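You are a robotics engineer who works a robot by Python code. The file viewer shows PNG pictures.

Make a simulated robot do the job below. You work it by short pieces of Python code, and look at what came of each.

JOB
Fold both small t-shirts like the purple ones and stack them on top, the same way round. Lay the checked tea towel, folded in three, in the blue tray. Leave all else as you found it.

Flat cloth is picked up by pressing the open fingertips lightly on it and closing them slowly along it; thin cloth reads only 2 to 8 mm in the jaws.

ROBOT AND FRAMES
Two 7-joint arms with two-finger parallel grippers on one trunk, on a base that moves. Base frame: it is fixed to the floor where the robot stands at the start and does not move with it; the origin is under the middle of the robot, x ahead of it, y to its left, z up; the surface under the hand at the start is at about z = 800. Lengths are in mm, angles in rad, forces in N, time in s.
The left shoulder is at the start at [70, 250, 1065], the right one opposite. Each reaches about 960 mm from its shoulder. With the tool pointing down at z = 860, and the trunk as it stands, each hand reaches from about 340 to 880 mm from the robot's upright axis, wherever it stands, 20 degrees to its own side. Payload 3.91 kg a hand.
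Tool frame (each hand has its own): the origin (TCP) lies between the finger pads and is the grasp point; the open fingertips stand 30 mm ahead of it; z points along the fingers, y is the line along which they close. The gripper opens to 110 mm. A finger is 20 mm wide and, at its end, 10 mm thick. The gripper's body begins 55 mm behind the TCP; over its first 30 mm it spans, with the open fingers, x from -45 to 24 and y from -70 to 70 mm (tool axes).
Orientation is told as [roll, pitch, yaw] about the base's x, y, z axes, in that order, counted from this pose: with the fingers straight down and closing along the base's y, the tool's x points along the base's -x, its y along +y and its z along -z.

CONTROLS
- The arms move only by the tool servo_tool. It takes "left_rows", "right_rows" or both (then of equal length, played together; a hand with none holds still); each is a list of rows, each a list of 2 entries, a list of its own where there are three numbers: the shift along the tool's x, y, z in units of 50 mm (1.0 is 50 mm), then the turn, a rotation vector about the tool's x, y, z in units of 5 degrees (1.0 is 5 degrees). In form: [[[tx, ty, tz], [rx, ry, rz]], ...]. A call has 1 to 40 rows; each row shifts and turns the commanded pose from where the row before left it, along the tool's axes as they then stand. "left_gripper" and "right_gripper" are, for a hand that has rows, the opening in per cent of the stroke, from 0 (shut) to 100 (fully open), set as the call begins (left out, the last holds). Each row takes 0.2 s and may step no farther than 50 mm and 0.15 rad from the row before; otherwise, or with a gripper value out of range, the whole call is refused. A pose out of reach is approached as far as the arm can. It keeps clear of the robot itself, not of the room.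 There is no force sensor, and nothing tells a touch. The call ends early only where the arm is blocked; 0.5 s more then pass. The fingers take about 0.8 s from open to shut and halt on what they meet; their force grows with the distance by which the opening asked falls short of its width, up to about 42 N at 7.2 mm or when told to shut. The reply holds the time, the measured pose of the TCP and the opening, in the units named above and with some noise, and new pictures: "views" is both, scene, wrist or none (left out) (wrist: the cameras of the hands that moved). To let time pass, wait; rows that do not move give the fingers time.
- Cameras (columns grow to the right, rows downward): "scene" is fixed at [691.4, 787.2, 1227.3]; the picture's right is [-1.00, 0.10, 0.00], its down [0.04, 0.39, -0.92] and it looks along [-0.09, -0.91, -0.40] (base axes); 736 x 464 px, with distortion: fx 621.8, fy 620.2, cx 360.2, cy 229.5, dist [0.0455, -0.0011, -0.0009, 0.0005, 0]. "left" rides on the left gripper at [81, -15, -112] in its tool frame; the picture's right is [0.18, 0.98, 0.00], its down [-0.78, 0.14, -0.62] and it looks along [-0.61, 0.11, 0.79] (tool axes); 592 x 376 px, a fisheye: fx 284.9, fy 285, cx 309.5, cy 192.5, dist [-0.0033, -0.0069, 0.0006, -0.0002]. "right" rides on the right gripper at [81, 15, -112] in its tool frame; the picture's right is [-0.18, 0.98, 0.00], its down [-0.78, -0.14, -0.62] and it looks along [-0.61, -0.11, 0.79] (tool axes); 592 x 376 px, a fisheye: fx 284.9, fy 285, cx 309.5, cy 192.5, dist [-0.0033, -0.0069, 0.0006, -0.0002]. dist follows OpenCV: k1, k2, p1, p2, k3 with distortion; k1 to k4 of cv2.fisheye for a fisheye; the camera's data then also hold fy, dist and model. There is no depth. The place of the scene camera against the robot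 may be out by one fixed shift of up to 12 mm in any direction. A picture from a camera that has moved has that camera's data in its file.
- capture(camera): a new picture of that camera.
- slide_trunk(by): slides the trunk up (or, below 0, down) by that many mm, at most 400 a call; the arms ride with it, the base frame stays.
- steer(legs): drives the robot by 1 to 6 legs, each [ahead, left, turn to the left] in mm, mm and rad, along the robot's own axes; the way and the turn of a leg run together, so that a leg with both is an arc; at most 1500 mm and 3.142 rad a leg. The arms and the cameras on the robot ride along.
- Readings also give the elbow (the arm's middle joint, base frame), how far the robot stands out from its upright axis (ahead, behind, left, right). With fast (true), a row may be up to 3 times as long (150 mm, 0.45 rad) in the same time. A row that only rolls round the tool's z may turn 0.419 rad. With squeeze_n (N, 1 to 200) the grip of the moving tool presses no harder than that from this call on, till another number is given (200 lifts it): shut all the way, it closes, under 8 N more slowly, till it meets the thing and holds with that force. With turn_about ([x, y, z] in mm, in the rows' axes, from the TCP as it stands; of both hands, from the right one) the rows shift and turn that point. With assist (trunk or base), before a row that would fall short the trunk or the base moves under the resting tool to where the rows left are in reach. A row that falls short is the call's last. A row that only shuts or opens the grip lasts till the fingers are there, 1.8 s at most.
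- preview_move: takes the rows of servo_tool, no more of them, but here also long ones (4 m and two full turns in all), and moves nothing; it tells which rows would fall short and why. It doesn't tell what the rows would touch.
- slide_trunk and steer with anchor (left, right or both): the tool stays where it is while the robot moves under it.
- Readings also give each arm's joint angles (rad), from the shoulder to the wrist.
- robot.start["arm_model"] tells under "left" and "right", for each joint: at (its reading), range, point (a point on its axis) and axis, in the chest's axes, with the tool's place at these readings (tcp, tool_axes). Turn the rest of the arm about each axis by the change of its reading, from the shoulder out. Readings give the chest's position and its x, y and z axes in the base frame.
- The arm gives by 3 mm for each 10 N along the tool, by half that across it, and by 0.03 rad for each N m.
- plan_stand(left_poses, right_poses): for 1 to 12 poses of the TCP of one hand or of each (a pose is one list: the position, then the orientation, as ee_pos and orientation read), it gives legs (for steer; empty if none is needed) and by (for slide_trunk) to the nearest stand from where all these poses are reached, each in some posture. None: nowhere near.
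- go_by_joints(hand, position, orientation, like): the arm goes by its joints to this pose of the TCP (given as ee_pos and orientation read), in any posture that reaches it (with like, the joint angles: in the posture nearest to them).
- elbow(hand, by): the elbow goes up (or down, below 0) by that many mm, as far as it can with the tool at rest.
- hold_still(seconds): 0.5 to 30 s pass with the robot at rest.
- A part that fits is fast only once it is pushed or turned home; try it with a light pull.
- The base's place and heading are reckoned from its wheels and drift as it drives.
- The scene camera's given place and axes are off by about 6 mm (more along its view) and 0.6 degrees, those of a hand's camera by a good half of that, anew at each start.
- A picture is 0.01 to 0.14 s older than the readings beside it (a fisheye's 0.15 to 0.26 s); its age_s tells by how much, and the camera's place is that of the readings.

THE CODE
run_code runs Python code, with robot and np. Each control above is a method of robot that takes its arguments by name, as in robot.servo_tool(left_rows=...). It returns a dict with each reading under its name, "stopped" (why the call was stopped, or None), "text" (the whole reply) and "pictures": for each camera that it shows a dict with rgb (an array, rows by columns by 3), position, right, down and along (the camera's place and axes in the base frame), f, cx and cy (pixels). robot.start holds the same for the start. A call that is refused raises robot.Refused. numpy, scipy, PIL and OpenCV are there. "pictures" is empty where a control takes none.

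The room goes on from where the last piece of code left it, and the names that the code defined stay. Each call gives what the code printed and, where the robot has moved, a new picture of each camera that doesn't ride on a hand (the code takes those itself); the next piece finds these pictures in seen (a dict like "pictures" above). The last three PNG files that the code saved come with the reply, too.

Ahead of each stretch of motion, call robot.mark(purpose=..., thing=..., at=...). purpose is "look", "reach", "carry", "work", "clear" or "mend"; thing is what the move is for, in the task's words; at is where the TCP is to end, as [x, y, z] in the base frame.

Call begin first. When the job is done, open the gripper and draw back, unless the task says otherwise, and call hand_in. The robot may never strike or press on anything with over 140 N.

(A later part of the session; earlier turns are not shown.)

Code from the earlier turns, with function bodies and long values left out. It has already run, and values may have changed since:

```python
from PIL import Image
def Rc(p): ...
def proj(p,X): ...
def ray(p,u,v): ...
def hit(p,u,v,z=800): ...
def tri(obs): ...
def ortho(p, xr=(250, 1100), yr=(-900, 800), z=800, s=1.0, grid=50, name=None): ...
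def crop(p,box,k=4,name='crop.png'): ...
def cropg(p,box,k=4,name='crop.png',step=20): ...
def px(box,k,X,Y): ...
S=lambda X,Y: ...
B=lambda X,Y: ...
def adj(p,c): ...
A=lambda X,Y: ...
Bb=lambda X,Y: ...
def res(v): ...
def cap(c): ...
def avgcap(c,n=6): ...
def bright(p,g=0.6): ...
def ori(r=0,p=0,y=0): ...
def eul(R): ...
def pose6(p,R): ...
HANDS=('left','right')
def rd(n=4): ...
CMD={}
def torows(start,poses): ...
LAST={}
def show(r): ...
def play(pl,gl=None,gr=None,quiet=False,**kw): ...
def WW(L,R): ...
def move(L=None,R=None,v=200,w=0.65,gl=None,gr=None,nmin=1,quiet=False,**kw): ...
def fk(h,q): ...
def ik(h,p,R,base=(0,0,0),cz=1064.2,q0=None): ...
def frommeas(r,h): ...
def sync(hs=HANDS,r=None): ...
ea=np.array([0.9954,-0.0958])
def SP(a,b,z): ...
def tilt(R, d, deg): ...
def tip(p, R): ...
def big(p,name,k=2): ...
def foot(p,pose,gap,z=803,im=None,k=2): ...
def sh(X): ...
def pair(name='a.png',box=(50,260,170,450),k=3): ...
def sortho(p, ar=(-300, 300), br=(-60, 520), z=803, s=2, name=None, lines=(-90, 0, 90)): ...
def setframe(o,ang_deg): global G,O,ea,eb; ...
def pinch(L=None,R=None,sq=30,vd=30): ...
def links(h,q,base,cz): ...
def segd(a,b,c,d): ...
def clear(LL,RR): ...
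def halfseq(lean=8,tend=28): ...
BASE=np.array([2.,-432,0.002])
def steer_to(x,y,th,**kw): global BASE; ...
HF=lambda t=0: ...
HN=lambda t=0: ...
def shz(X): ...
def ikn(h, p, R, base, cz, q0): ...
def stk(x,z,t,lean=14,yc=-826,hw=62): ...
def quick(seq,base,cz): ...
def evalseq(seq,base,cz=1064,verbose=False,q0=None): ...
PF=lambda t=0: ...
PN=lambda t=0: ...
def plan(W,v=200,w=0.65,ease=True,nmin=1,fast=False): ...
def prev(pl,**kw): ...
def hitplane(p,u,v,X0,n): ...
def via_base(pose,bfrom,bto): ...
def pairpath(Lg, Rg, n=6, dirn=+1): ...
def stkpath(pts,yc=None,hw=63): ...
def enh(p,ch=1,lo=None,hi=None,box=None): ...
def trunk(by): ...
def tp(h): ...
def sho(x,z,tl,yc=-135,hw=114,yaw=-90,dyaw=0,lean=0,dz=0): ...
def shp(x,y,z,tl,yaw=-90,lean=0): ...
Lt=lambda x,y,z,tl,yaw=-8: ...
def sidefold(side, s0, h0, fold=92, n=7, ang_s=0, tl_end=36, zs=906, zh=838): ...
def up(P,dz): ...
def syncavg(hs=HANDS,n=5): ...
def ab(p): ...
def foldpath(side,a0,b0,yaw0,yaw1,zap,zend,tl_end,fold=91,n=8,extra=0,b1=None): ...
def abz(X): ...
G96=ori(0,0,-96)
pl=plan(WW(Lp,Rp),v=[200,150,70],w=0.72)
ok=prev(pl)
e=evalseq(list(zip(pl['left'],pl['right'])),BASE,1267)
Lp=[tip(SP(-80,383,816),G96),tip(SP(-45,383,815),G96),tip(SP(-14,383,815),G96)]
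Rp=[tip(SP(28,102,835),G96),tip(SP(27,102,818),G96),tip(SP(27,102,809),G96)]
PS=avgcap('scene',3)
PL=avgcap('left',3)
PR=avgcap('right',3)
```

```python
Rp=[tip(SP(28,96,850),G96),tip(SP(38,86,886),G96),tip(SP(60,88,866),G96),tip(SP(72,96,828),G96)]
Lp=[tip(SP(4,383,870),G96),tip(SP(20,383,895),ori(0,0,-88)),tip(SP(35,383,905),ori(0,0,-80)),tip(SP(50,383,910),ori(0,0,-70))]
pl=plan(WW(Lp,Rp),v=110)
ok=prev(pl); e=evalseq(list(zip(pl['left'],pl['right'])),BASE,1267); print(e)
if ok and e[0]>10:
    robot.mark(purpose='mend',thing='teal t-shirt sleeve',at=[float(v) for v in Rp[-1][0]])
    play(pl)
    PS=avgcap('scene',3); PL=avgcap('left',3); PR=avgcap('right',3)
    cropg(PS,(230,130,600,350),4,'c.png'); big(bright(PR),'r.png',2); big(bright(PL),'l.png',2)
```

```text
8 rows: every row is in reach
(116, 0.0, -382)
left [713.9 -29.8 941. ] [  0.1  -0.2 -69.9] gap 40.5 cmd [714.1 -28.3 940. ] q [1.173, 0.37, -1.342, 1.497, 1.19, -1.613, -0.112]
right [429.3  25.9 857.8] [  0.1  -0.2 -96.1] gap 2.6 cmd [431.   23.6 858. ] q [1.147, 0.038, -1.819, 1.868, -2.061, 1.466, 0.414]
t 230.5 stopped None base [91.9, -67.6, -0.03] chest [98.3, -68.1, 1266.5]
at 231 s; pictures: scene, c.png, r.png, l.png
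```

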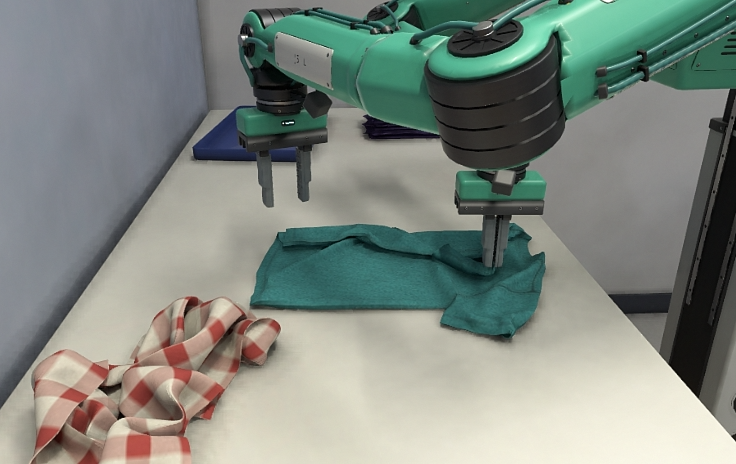

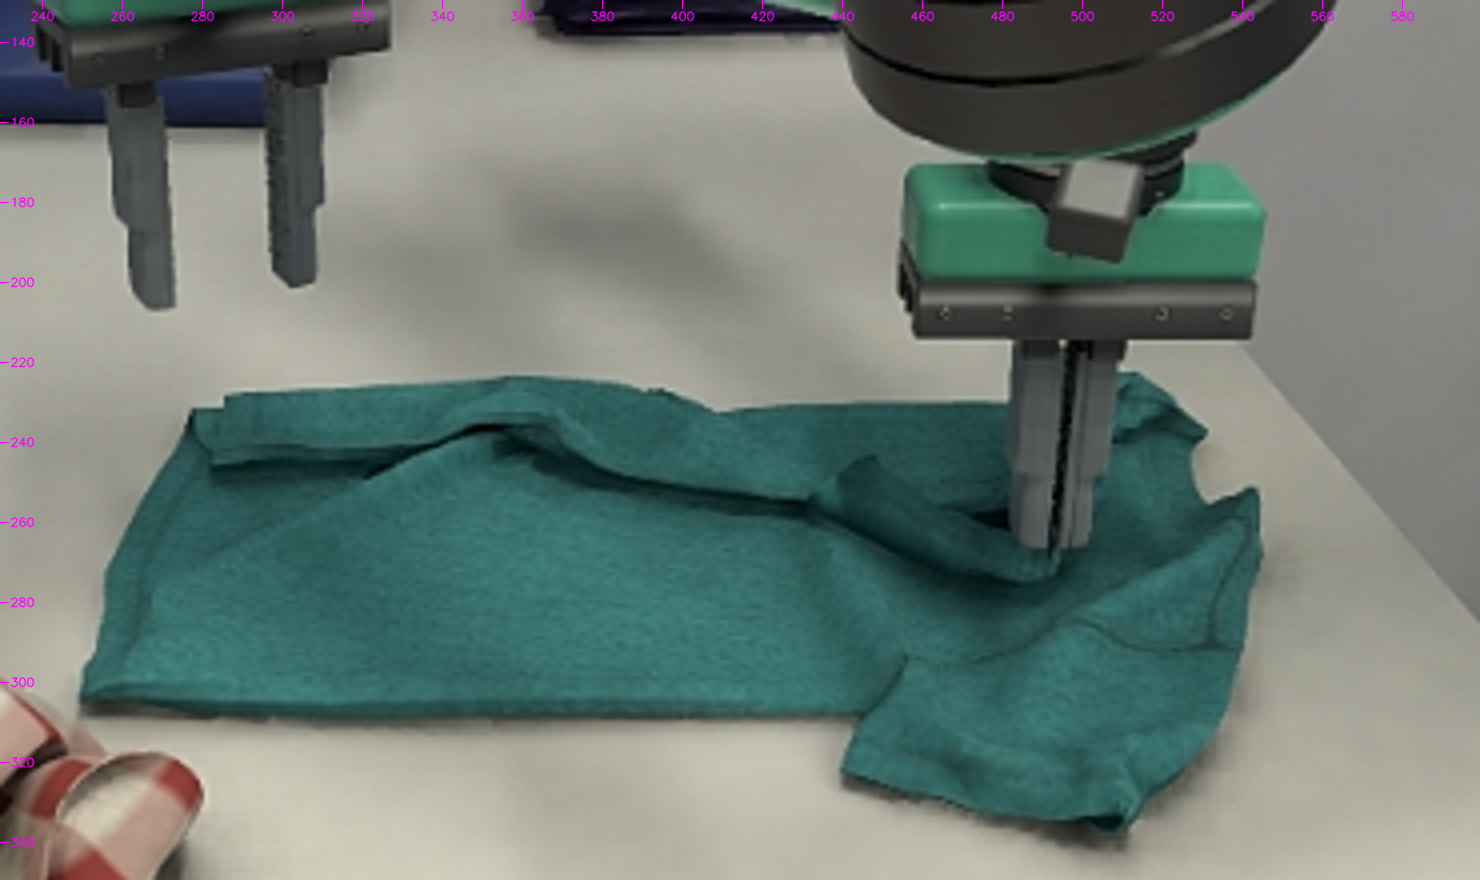

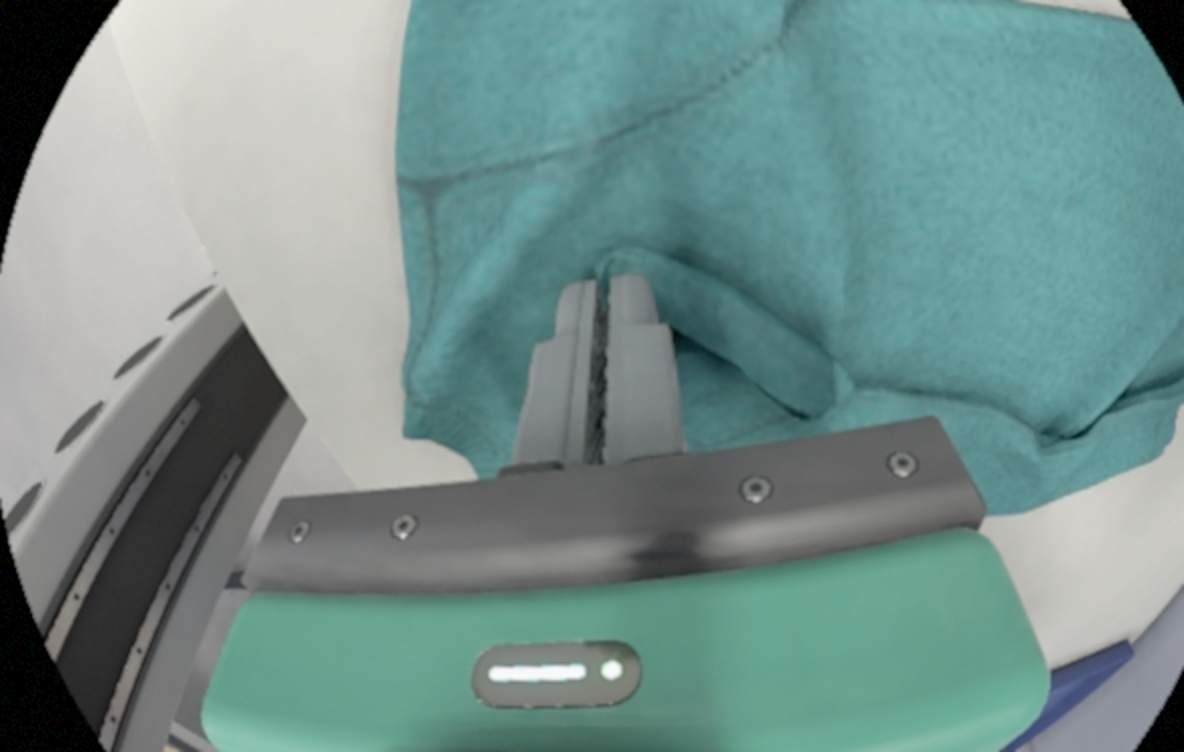

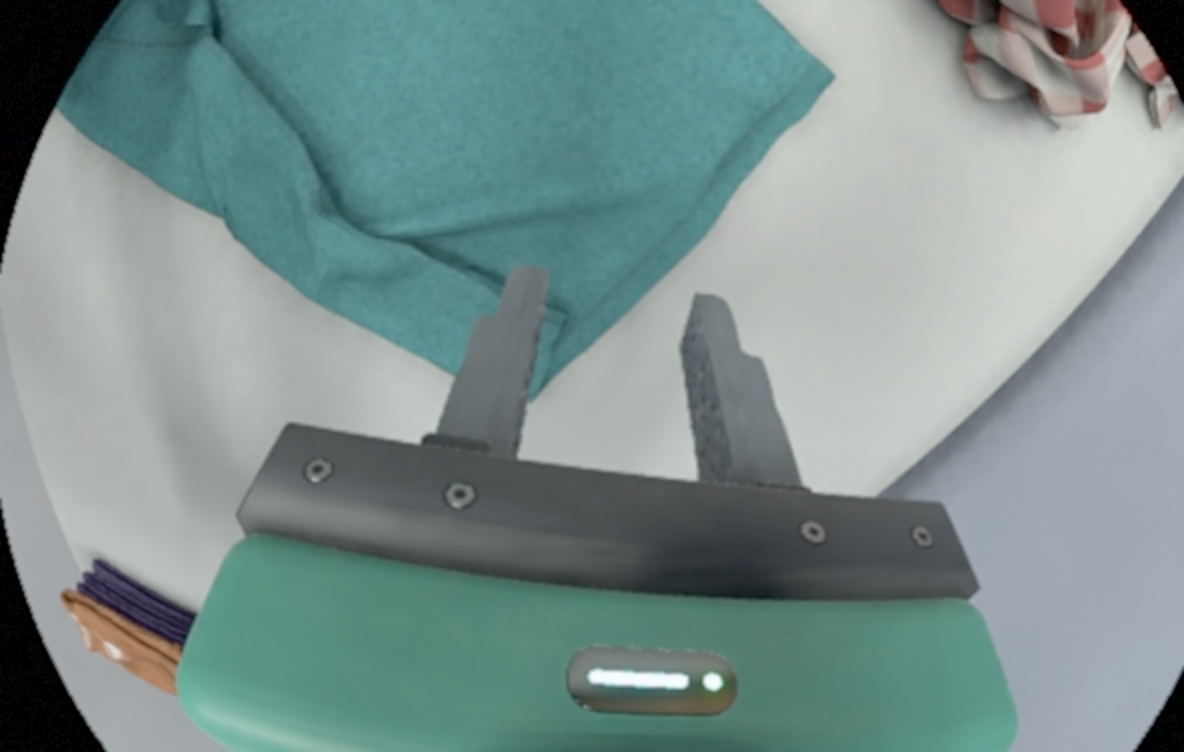

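```python
robot.mark(purpose='clear',thing='teal t-shirt sleeve',at=[float(v) for v in SP(70,96,900)])
move(R=[tip(SP(69,97,820),G96)],gr=26,nmin=3,quiet=True)
G6=ori(0,0,-6)
Rp=[tip(SP(72,97,850),G96),tip(SP(40,140,895),ori(0,0,-75)),tip(SP(40,260,900),ori(0,0,-42)),tip(SP(105,375,890),ori(0,0,-14)),tip(SP(130,402,872),G6)]
Lp=[tip(SP(90,370,915),ori(0,0,-62)),tip(SP(200,310,915),ori(0,0,-45)),tip(SP(235,200,905),ori(0,0,-28)),tip(SP(212,130,885),ori(0,0,-18)),tip(SP(205,122,872),ori(0,0,-16))]
pl=plan(WW(Lp,Rp),v=[130,240,260,240,110],w=0.72)
ok=prev(pl); e=evalseq(list(zip(pl['left'],pl['right'])),BASE,1267); print(e)
if ok and e[0]>10:
    robot.mark(purpose='reach',thing='teal t-shirt sleeve and hem corner',at=[float(v) for v in Lp[-1][0]])
    play(pl,gl=30,gr=26)
    PS=avgcap('scene',3); PL=avgcap('left',3); PR=avgcap('right',3)
    cropg(PS,(230,130,600,350),4,'c.png')
    a=sortho(bright(PL,0.55),(-120,280),(-30,250),806,2.5,lines=(-91,0,91)); b=sortho(bright(PR,0.6),(-120,280),(200,480),804,2.5,lines=(-91,0,91))
    Image.fromarray(np.hstack([a,b])).save('o.png'); sortho(bright(PS,0.6),(-160,280),(-30,480),812,2.3,name='r.png',lines=(-91,0,91))
```

```text
17 rows: every row is in reach
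(30, 0.0, -393)
left [469.4 151.8 902.3] [ -0.2  -0.3 -16.1] gap 29.6 cmd [470.8 153.1 902. ] q [0.785, 1.016, -1.285, 2.328, 1.007, -1.55, 1.011]
right [740.2  50.1 904.5] [ 0.1 -0.2 -6. ] gap 25.6 cmd [741.4  49.3 902. ] q [1.358, -0.154, -1.73, 0.906, -1.667, 1.339, -1.983]
t 235.7 stopped None base [91.9, -67.6, -0.03] chest [97.2, -67.6, 1267.3]
at 236 s; pictures: scene, c.png, o.png, r.png
```

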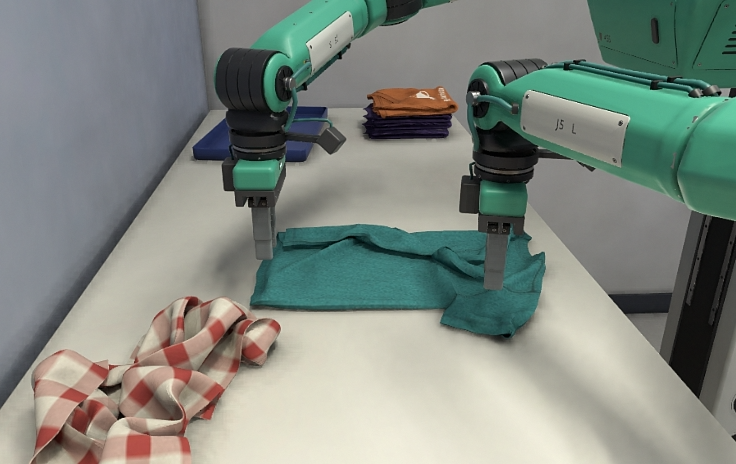

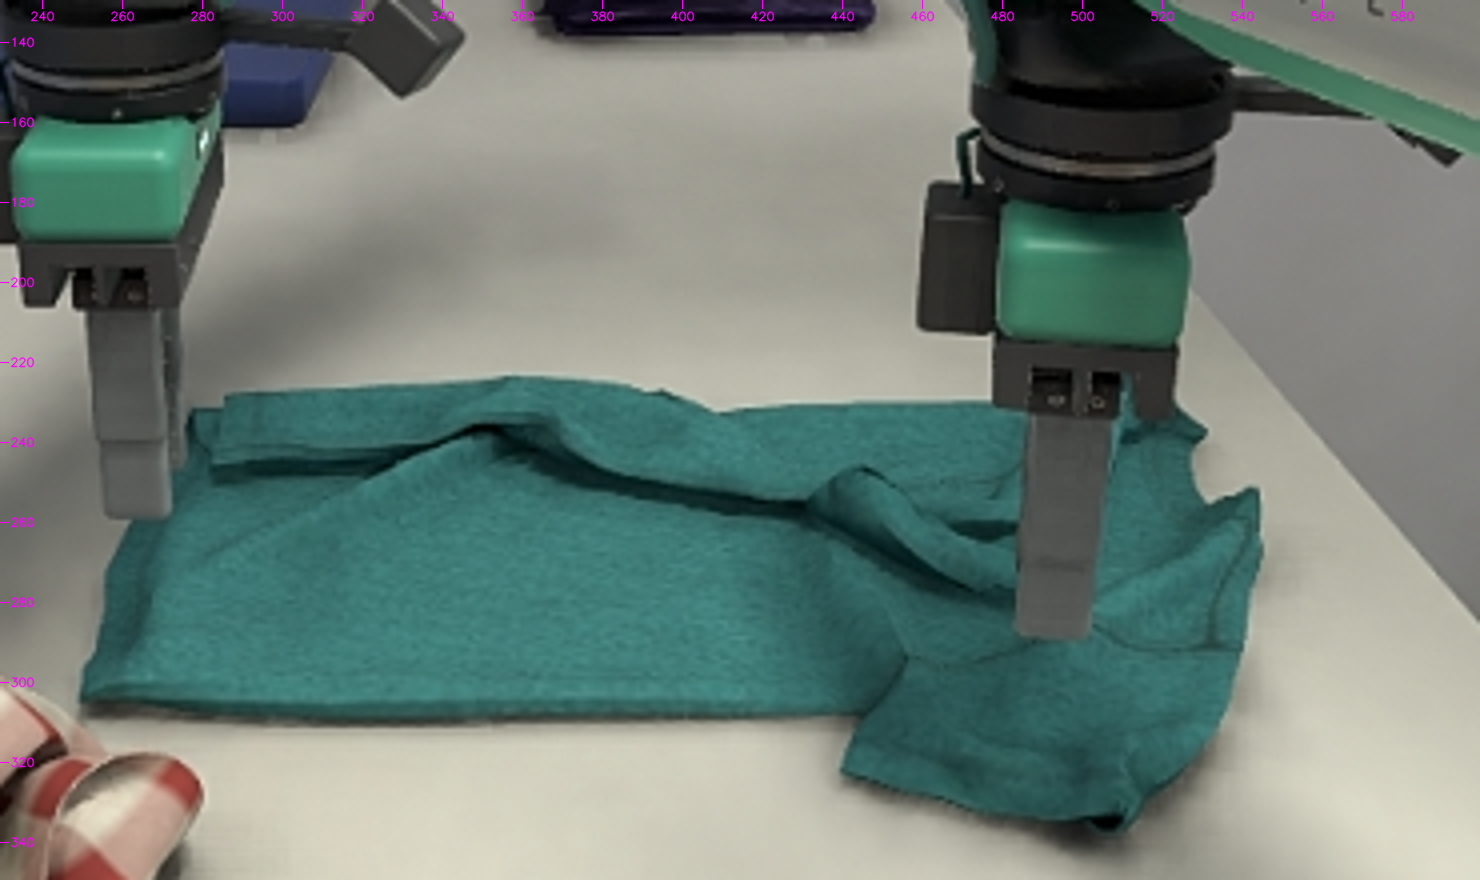

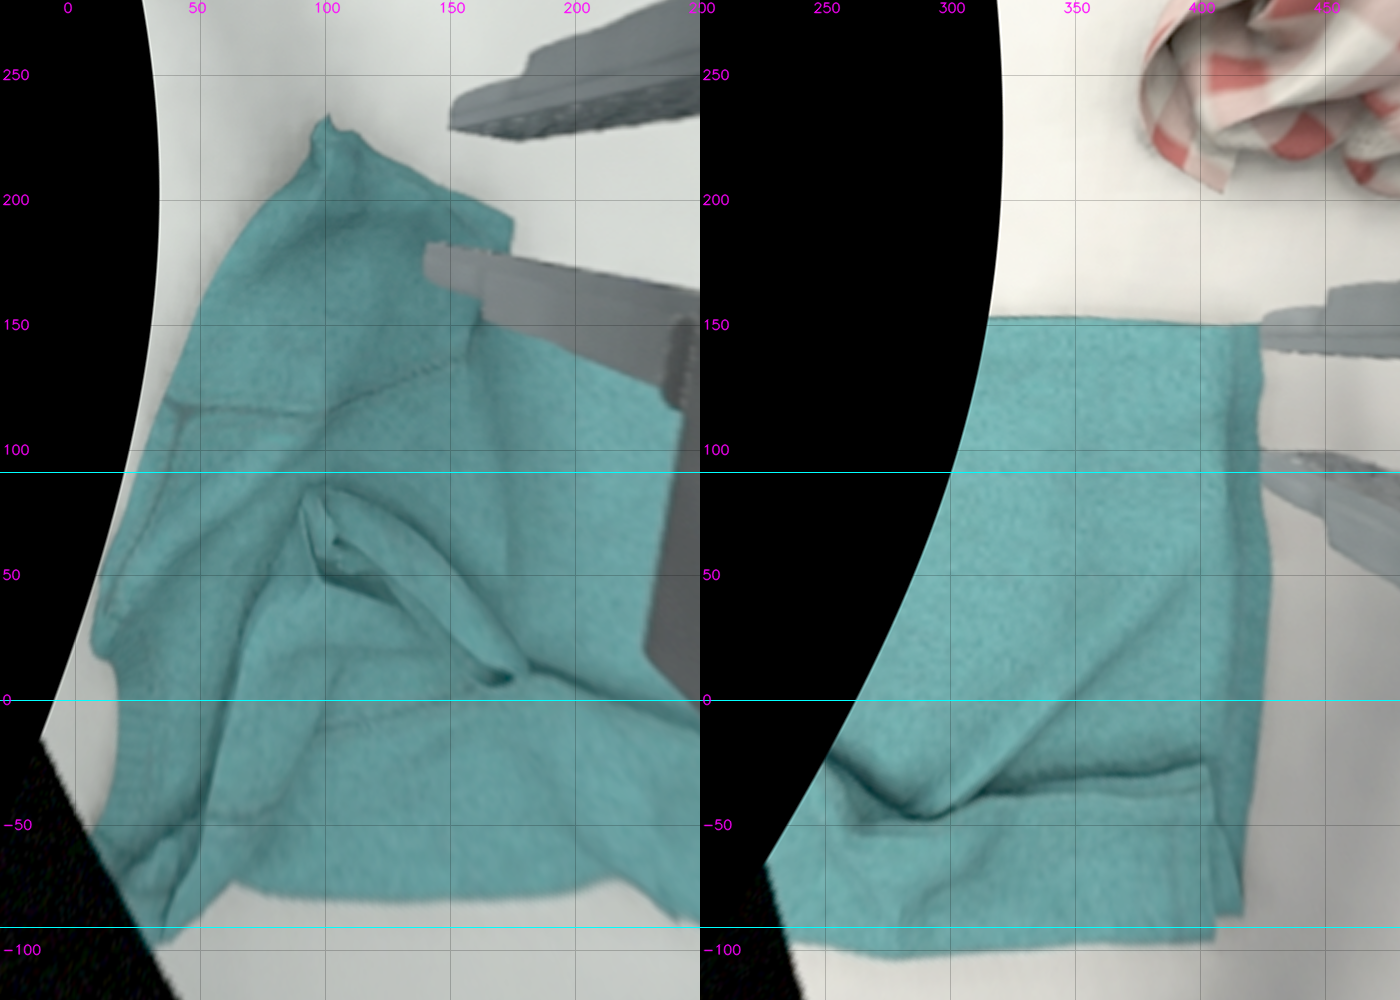

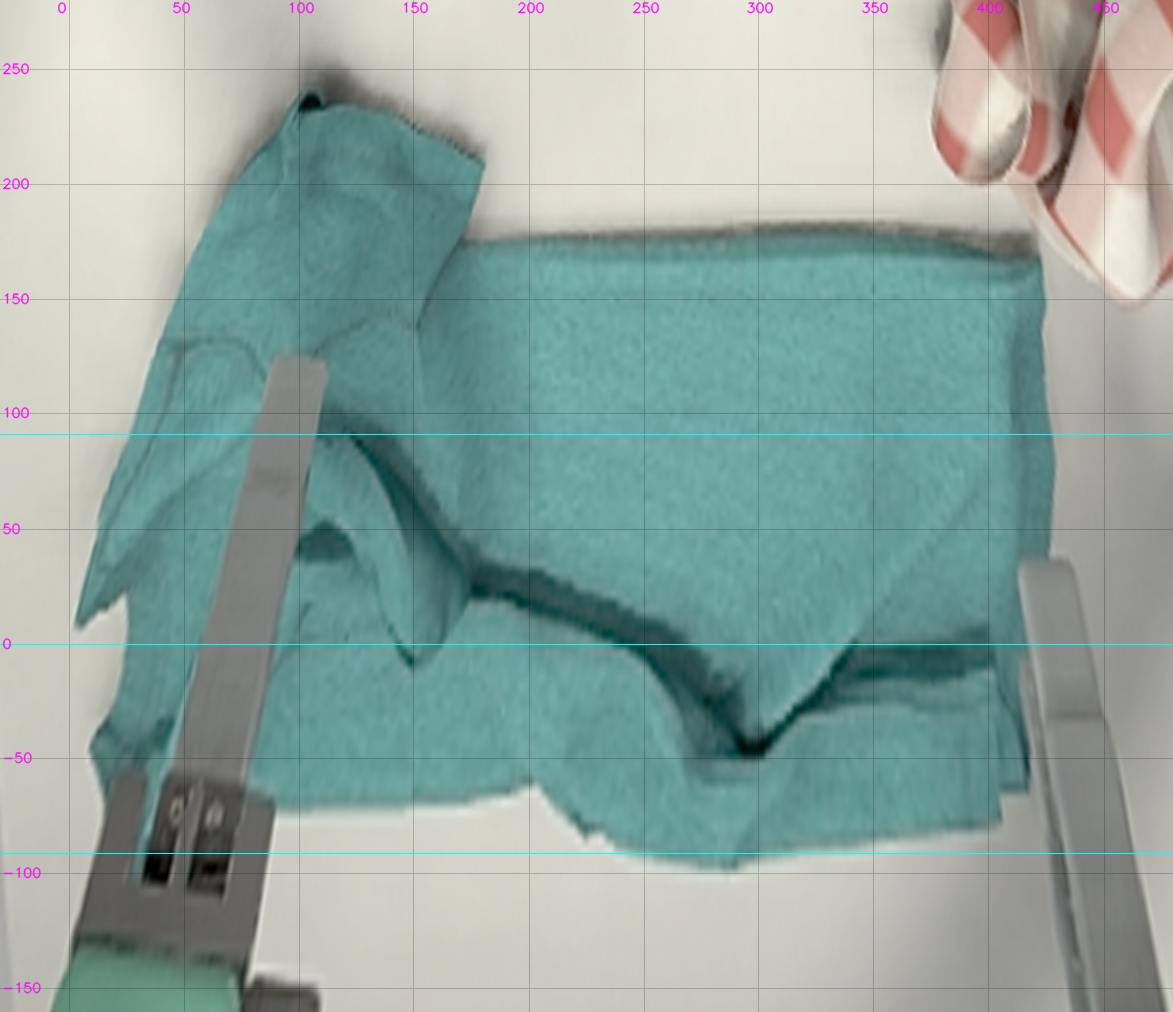

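```python
RL=ori(0,0,-10); RR=ori(0,0,-6)
robot.mark(purpose='reach',thing='teal t-shirt sleeve and hem corner',at=[float(v) for v in SP(208,104,830)])
move(L=[tip(SP(208,104,826),RL),tip(SP(208,104,812),RL)],R=[tip(SP(131,407,826),RR),tip(SP(131,407,812),RR)],v=[120,70],gl=32,gr=30)
r=LAST['r']; dz={h:r[h+'_ee_pos'][2]-CMD[h][0][2] for h in HANDS}; print(dz)
MK=dict(purpose='work',thing='teal t-shirt (left side fold)',at=[float(v) for v in SP(-20,104,860)])
pinch(L=tip(SP(208,104,799.6-0.7*dz['left']),RL),R=tip(SP(131,407,799.6-0.7*dz['right']),RR),sq=35)
PS=avgcap('scene',3); PL=avgcap('left',3); PR=avgcap('right',3)
a=sortho(bright(PL,0.55),(-120,280),(-30,250),808,2.5,lines=(-91,0,91)); b=sortho(bright(PR,0.6),(-120,280),(200,480),808,2.5,lines=(-91,0,91))
Image.fromarray(np.hstack([a,b])).save('o.png'); sortho(bright(PS,0.6),(-160,280),(-30,480),812,2.3,name='r.png',lines=(-91,0,91))
Image.fromarray(np.vstack([PL['rgb'],PR['rgb']])).resize((888,1128),Image.BICUBIC).save('l.png')
```

```text
left [452.8 156.9 841.3] [ 0.  -0.1 -9.7] gap 31.4 cmd [453.2 158.  842. ] q [0.661, 1.007, -1.332, 2.265, 0.859, -1.454, 1.105]
right [746.7  50.1 842.3] [ 0.1 -0.1 -6. ] gap 29.5 cmd [746.5  49.7 842. ] q [1.265, -0.211, -1.763, 0.742, -1.691, 1.264, -2.068]
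t 237.0 stopped None base [91.9, -67.6, -0.03] chest [97.2, -67.6, 1267.3]
{'left': np.float64(-0.7000000000000455), 'right': np.float64(0.2999999999999545)}
touch z [(833.3, np.float64(830.1)), (832.7, np.float64(829.4))]
left [452.5 157.2 833.2] [-0.2 -0.1 -9.9] gap 2.9 cmd [453.2 158.  830.1] q [0.672, 1.005, -1.36, 2.244, 0.852, -1.426, 1.103]
right [744.9  51.  832.6] [ 0.1 -0.2 -5.9] gap 3.5 cmd [746.5  49.7 829.4] q [1.25, -0.223, -1.77, 0.716, -1.696, 1.251, -2.08]
t 239.7 stopped None base [91.9, -67.6, -0.03] chest [96.3, -67.5, 1267.8]
at 240 s; pictures: scene, o.png, r.png, l.png
```

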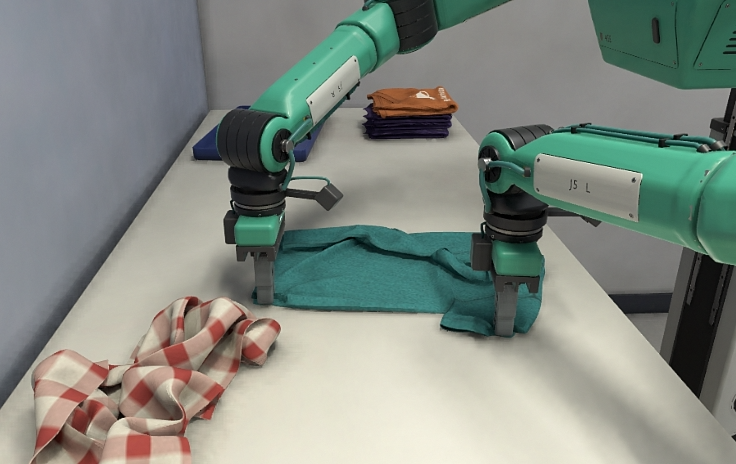

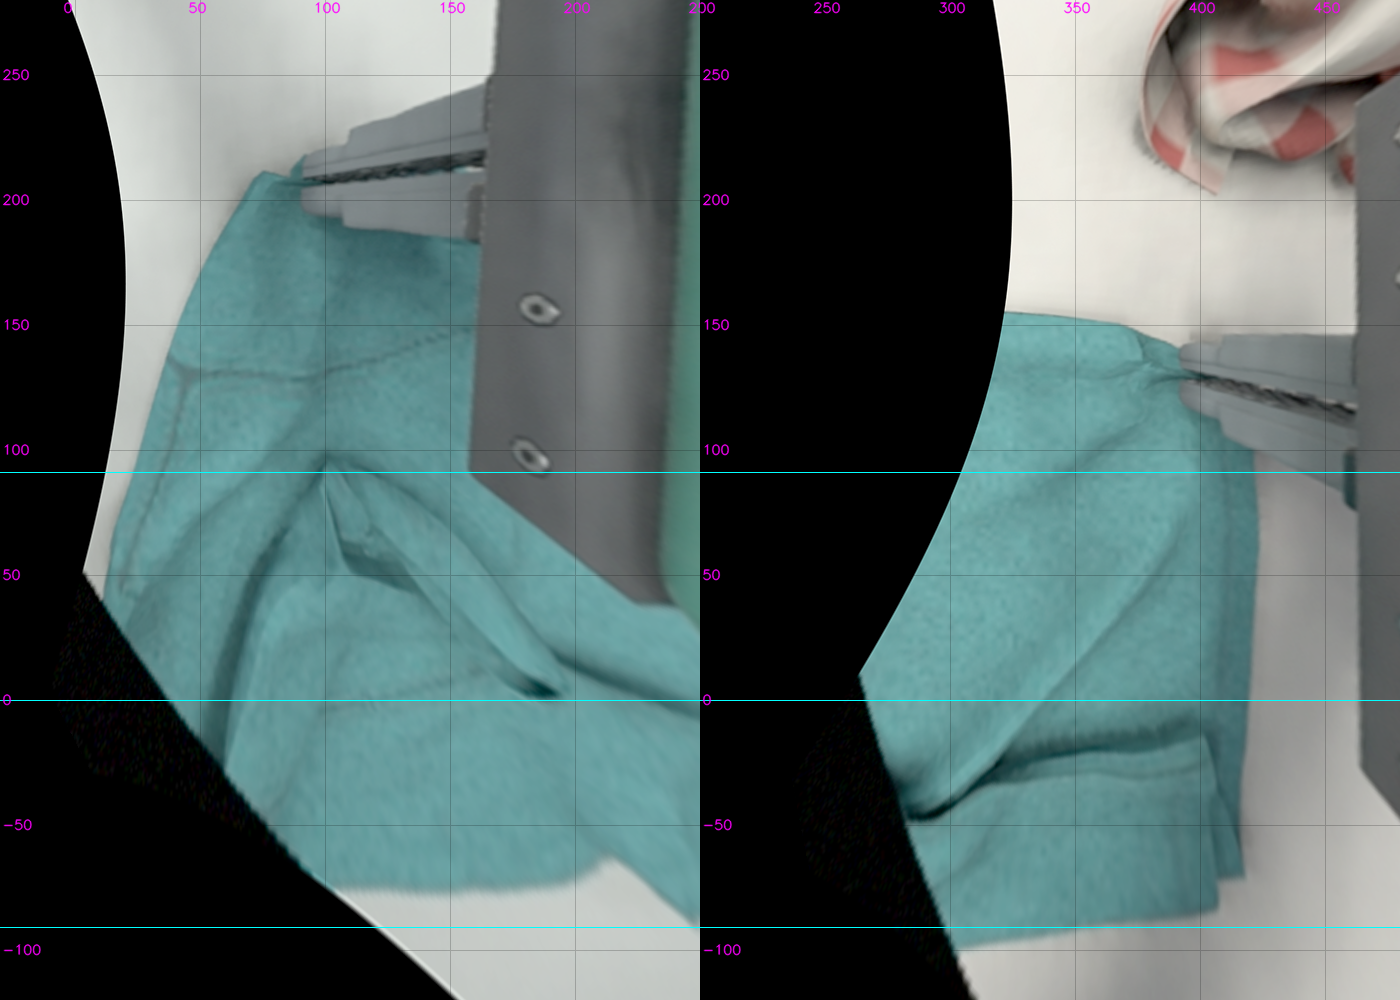

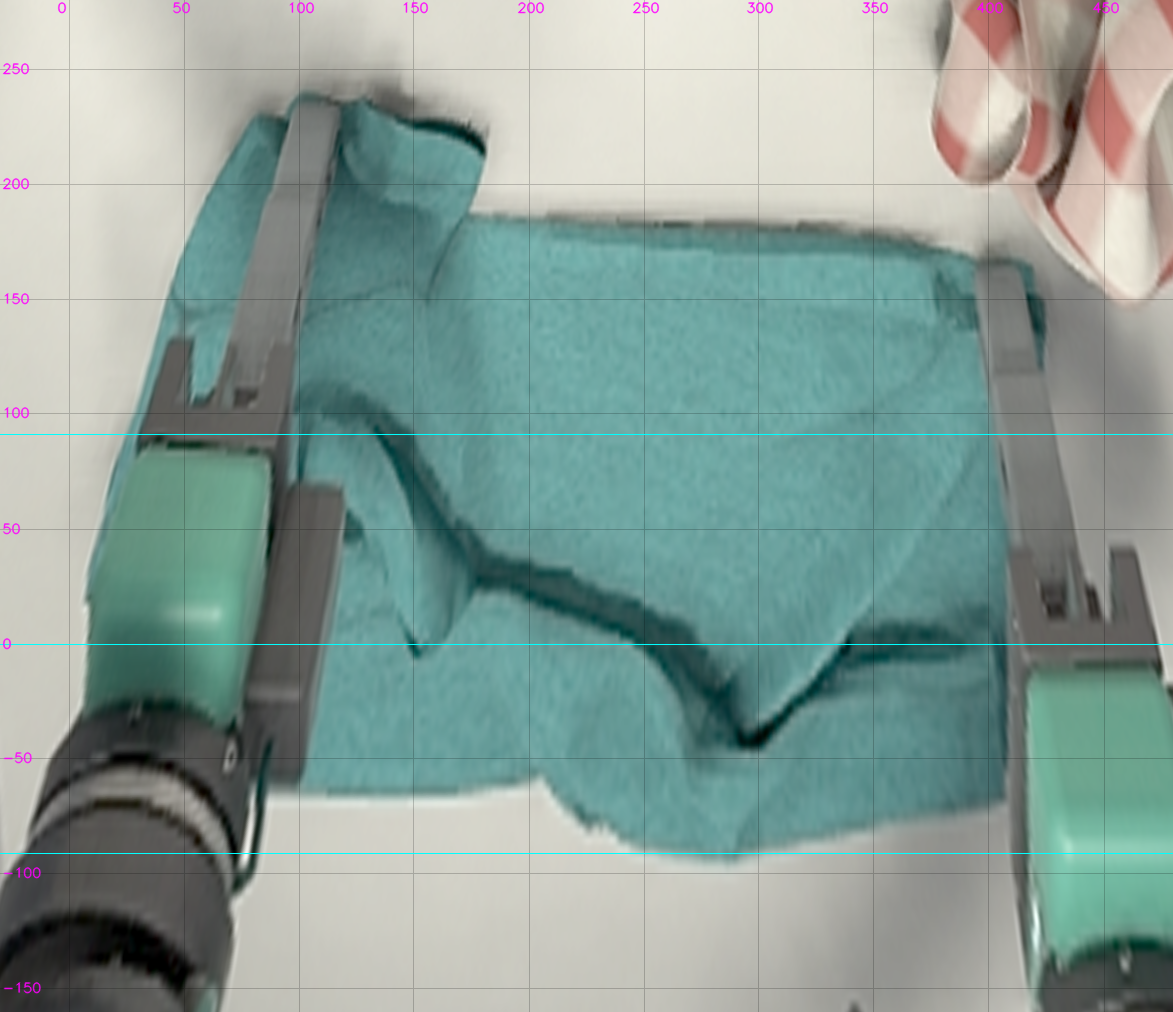

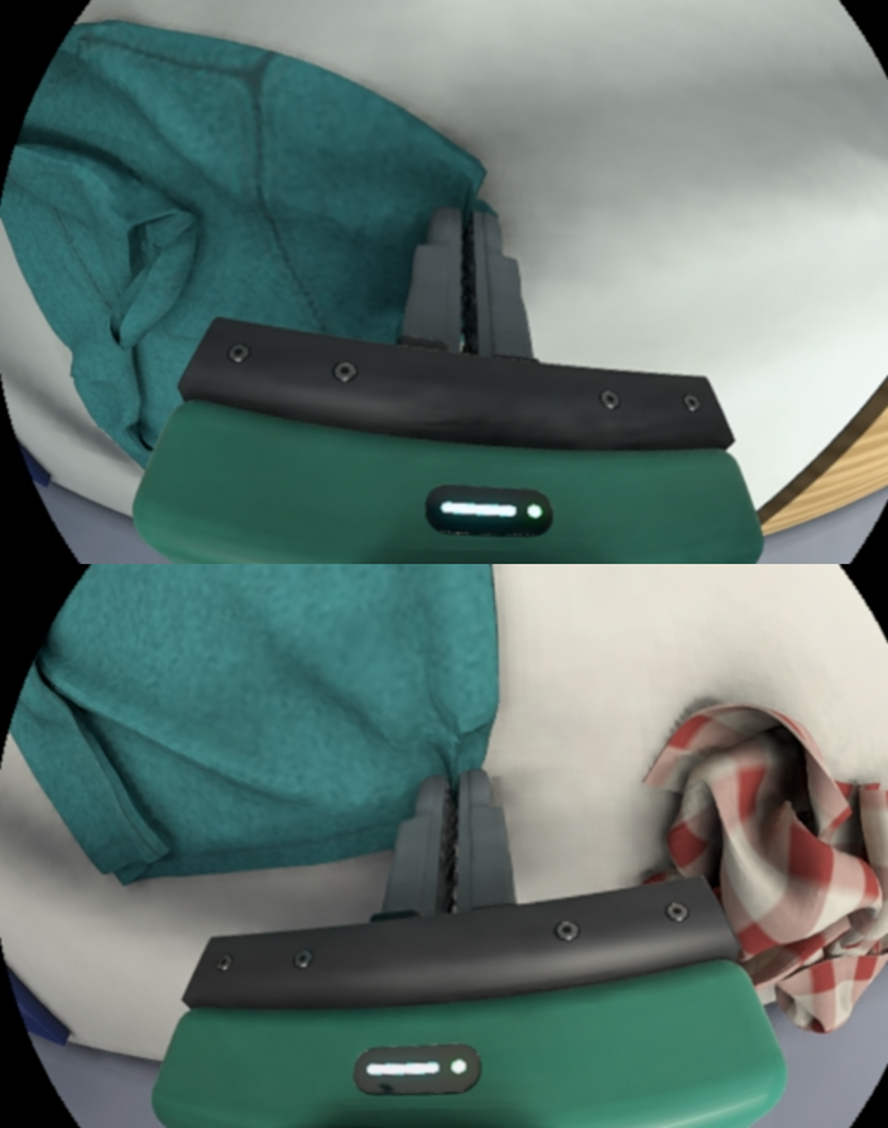

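```python
aL,bL=ab(tp('left')); aR,bR=ab(tp('right')); print(aL,bL,aR,bR)
Lp=foldpath(1,aL,bL,-10,-2,912,838,30,fold=103,extra=5,b1=bL-4); Rp=foldpath(1,aR,bR,-6,-6,838,820,22,fold=98,extra=2,b1=bR+2)
print([abz(p[0]+30*p[1][:,2]).tolist() for p in Lp]); print([abz(p[0]+30*p[1][:,2]).tolist() for p in Rp])
pl=plan(WW(Lp,Rp),v=150)
ok=prev(pl); e=evalseq(list(zip(pl['left'],pl['right'])),BASE,1267); print(e)
if ok and e[0]>12:
    robot.mark(purpose='work',thing='teal t-shirt (left side fold)',at=[float(v) for v in Lp[-1][0]])
    play(pl)
    PS=avgcap('scene',3); PL=avgcap('left',3); PR=avgcap('right',3)
    cropg(PS,(230,130,600,350),4,'c.png')
    a=sortho(bright(PL,0.55),(-130,200),(-30,250),812,2.5,lines=(-72,0,104)); b=sortho(bright(PR,0.6),(-130,200),(200,480),810,2.5,lines=(-72,0,104))
    Image.fromarray(np.hstack([a,b])).save('o.png'); Image.fromarray(np.vstack([PL['rgb'],PR['rgb']])).resize((888,1128),Image.BICUBIC).save('l.png')
```

```text
207.99999999999997 103.99999999999994 130.99999999999997 407.0
[[202.0, 103.0, 842.0], [182.0, 103.0, 876.0], [148.0, 102.0, 900.0], [109.0, 102.0, 912.0], [70.0, 101.0, 909.0], [36.0, 101.0, 894.0], [13.0, 100.0, 869.0], [5.0, 100.0, 838.0]]
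[[130.0, 407.0, 815.0], [124.0, 408.0, 826.0], [115.0, 408.0, 834.0], [104.0, 408.0, 838.0], [93.0, 408.0, 838.0], [84.0, 409.0, 835.0], [77.0, 409.0, 828.0], [75.0, 409.0, 820.0]]
12 rows: every row is in reach
(119, 0.0, -380)
left [426.9 -60.6 864.1] [29.8 -2.2 -2.6] gap 2.7 cmd [426.4 -58.4 864. ] q [1.312, 0.04, -2.028, 1.925, 1.325, -1.737, 2.0]
right [738.9 -15.2 847.2] [21.9 -0.2 -6. ] gap 3.4 cmd [741.4 -17.3 847.8] q [1.208, 0.166, -1.641, 1.168, -1.667, 0.976, -2.101]
t 243.1 stopped None base [91.9, -67.6, -0.03] chest [97.2, -69.8, 1267.6]
at 243 s; pictures: scene, c.png, o.png, l.png
```

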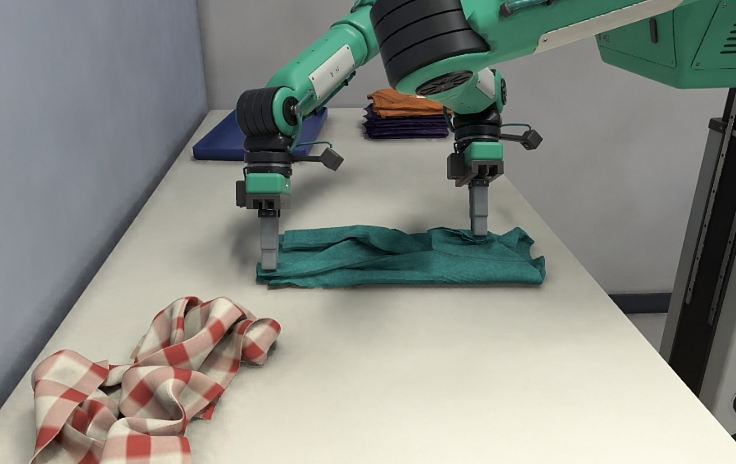

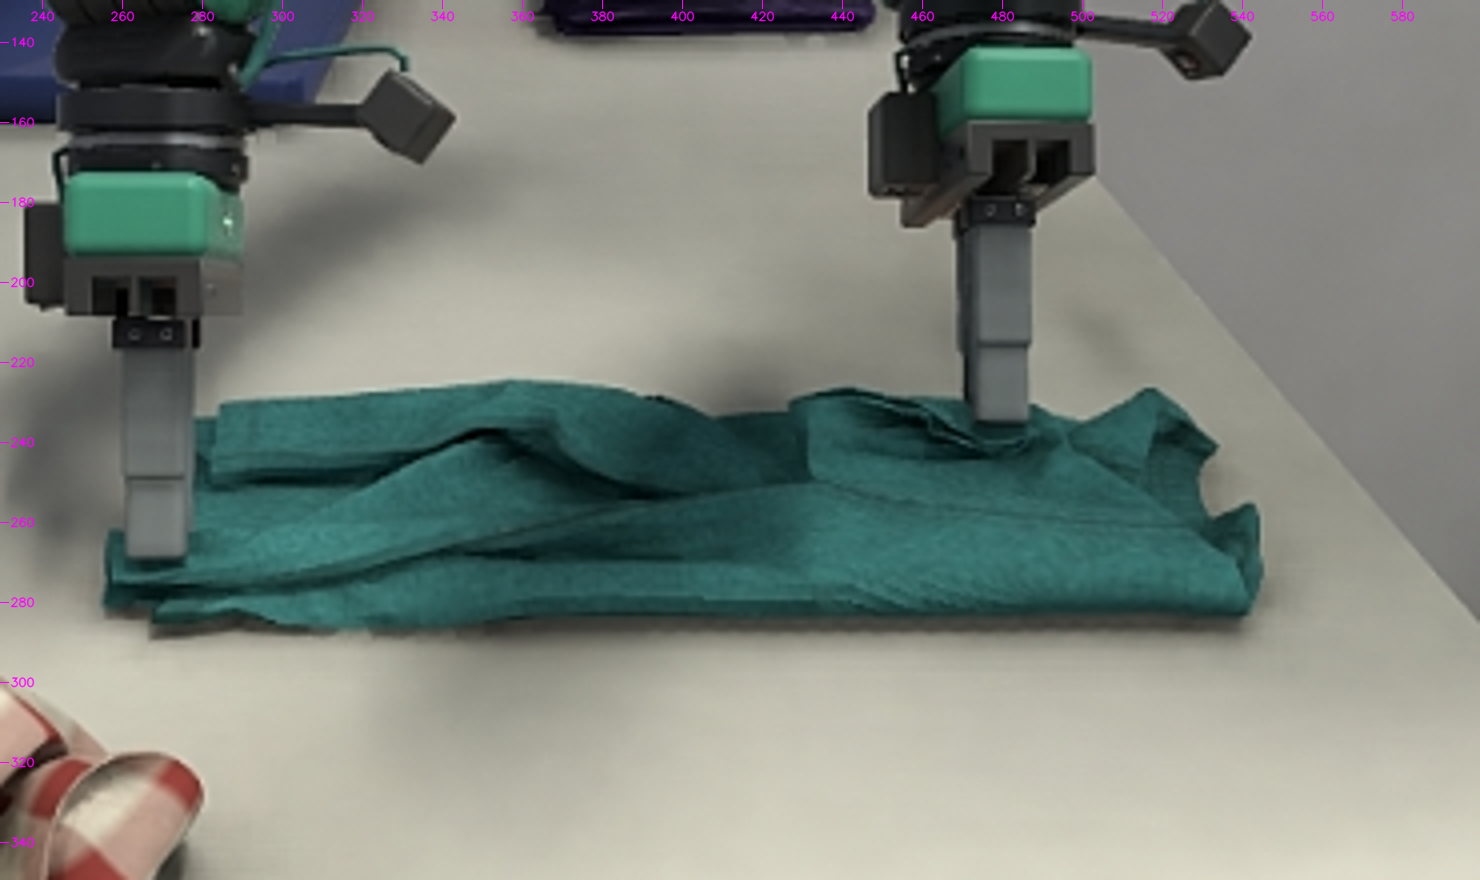

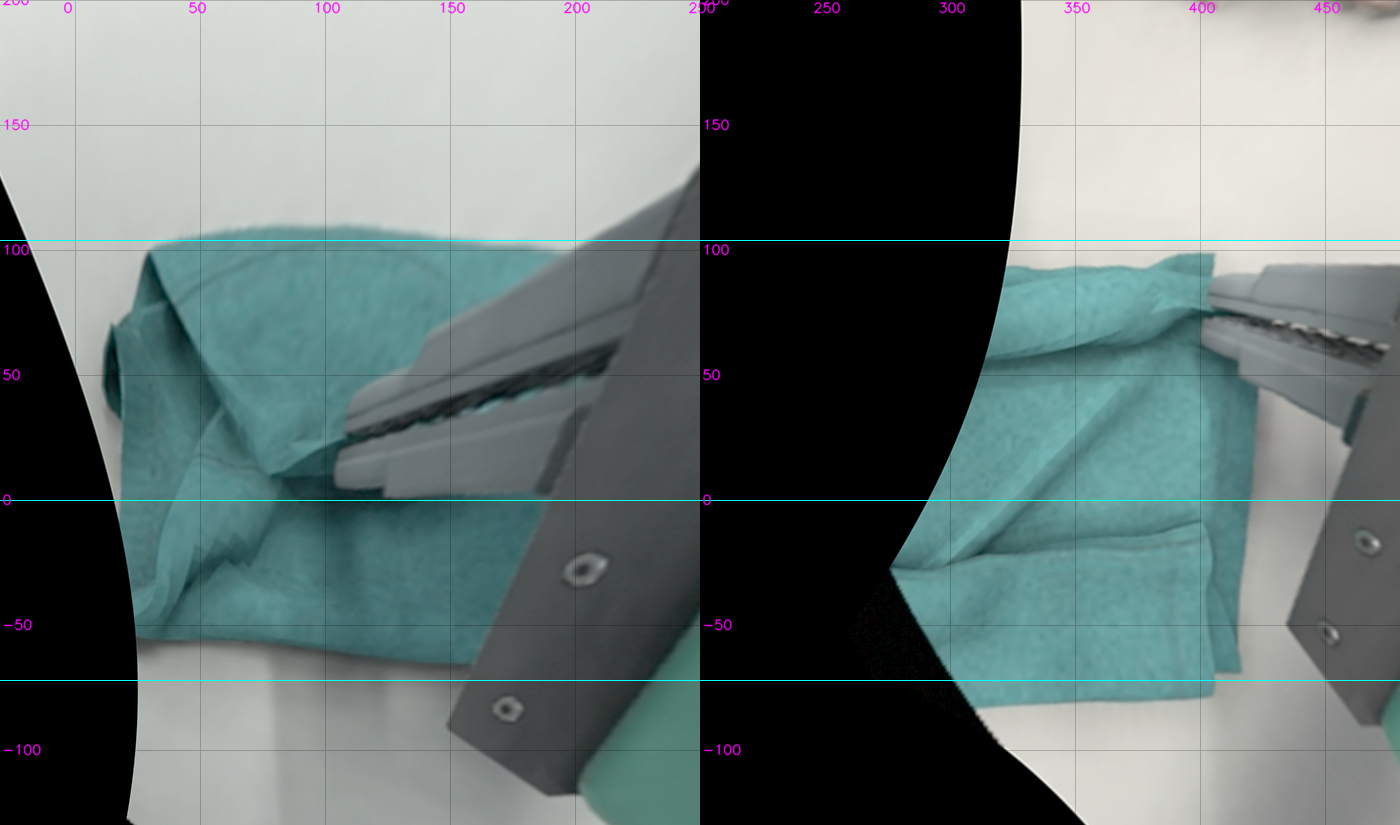

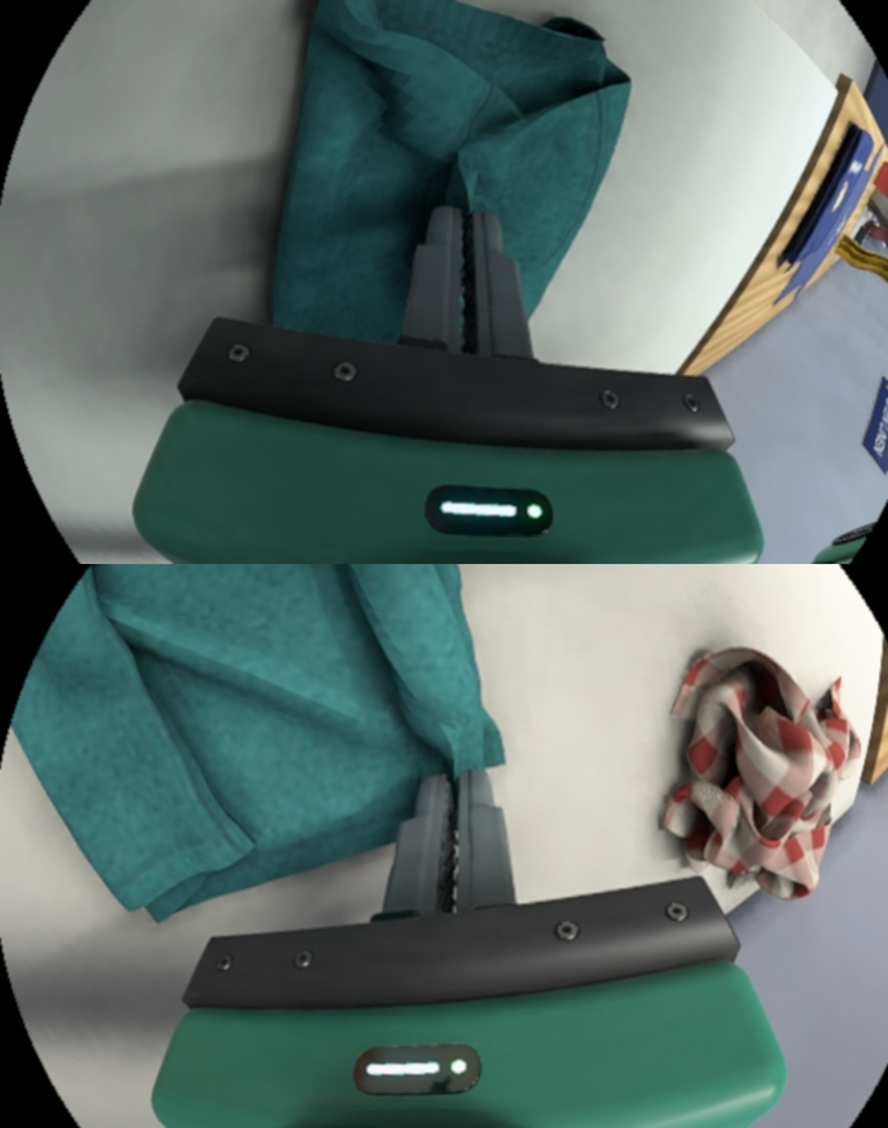

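```python
RLe=CMD['left'][1]
robot.mark(purpose='work',thing='teal t-shirt (left side fold)',at=[float(v) for v in SP(15,407,845)])
move(L=[tip(SP(7,100,830),RLe)],R=[tip(SP(78,404,818),tilt(ori(0,0,-6),ea,12))],v=50,quiet=True)
move(L=[tip(SP(6,100,831),RLe)],R=[tip(SP(82,403,816),tilt(ori(0,0,-6),ea,2))],gl=16,gr=36,nmin=3,quiet=True)
Lp=[tip(SP(-12,102,831),RLe),tip(SP(-28,104,836),RLe),tip(SP(-36,104,862),tilt(ori(0,0,-2),ea,22)),tip(SP(-20,110,900),tilt(ori(0,0,-10),ea,10))]
Rp=[tip(SP(48,403,815),G6),tip(SP(14,403,816),G6),tip(SP(0,403,845),G6),tip(SP(-20,403,885),ori(0,0,-16))]
pl=plan(WW(Lp,Rp),v=[65,75,110,150])
ok=prev(pl); e=evalseq(list(zip(pl['left'],pl['right'])),BASE,1267); print(e)
if ok and e[0]>10:
    robot.mark(purpose='clear',thing='teal t-shirt',at=[float(v) for v in Lp[-1][0]])
    play(pl)
    PS=avgcap('scene',3); PL=avgcap('left',3); PR=avgcap('right',3)
    cropg(PS,(230,130,600,350),4,'c.png')
    a=sortho(bright(PL,0.55),(-130,200),(-30,250),812,2.5,lines=(-72,0,104)); b=sortho(bright(PR,0.6),(-130,200),(200,480),810,2.5,lines=(-72,0,104))
    Image.fromarray(np.hstack([a,b])).save('o.png'); Image.fromarray(np.vstack([PL['rgb'],PR['rgb']])).resize((888,1128),Image.BICUBIC).save('l.png')
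```

```text
10 rows: every row is in reach
(95, 0.0, -412)
left [433.9 -75.7 926.8] [ 9.8  0.7 -9.9] gap 15.5 cmd [434.8 -74.6 929.5] q [1.382, 0.208, -1.866, 2.119, 1.285, -1.557, 1.822]
right [725.1 -99.3 913.9] [  0.1  -0.3 -15.9] gap 35.3 cmd [ 726.7 -100.   915. ] q [1.401, 0.236, -1.747, 1.337, -1.691, 1.321, -1.765]
t 248.1 stopped None base [91.9, -67.6, -0.03] chest [97.9, -69.5, 1268.0]
at 248 s; pictures: scene, c.png, o.png, l.png
```

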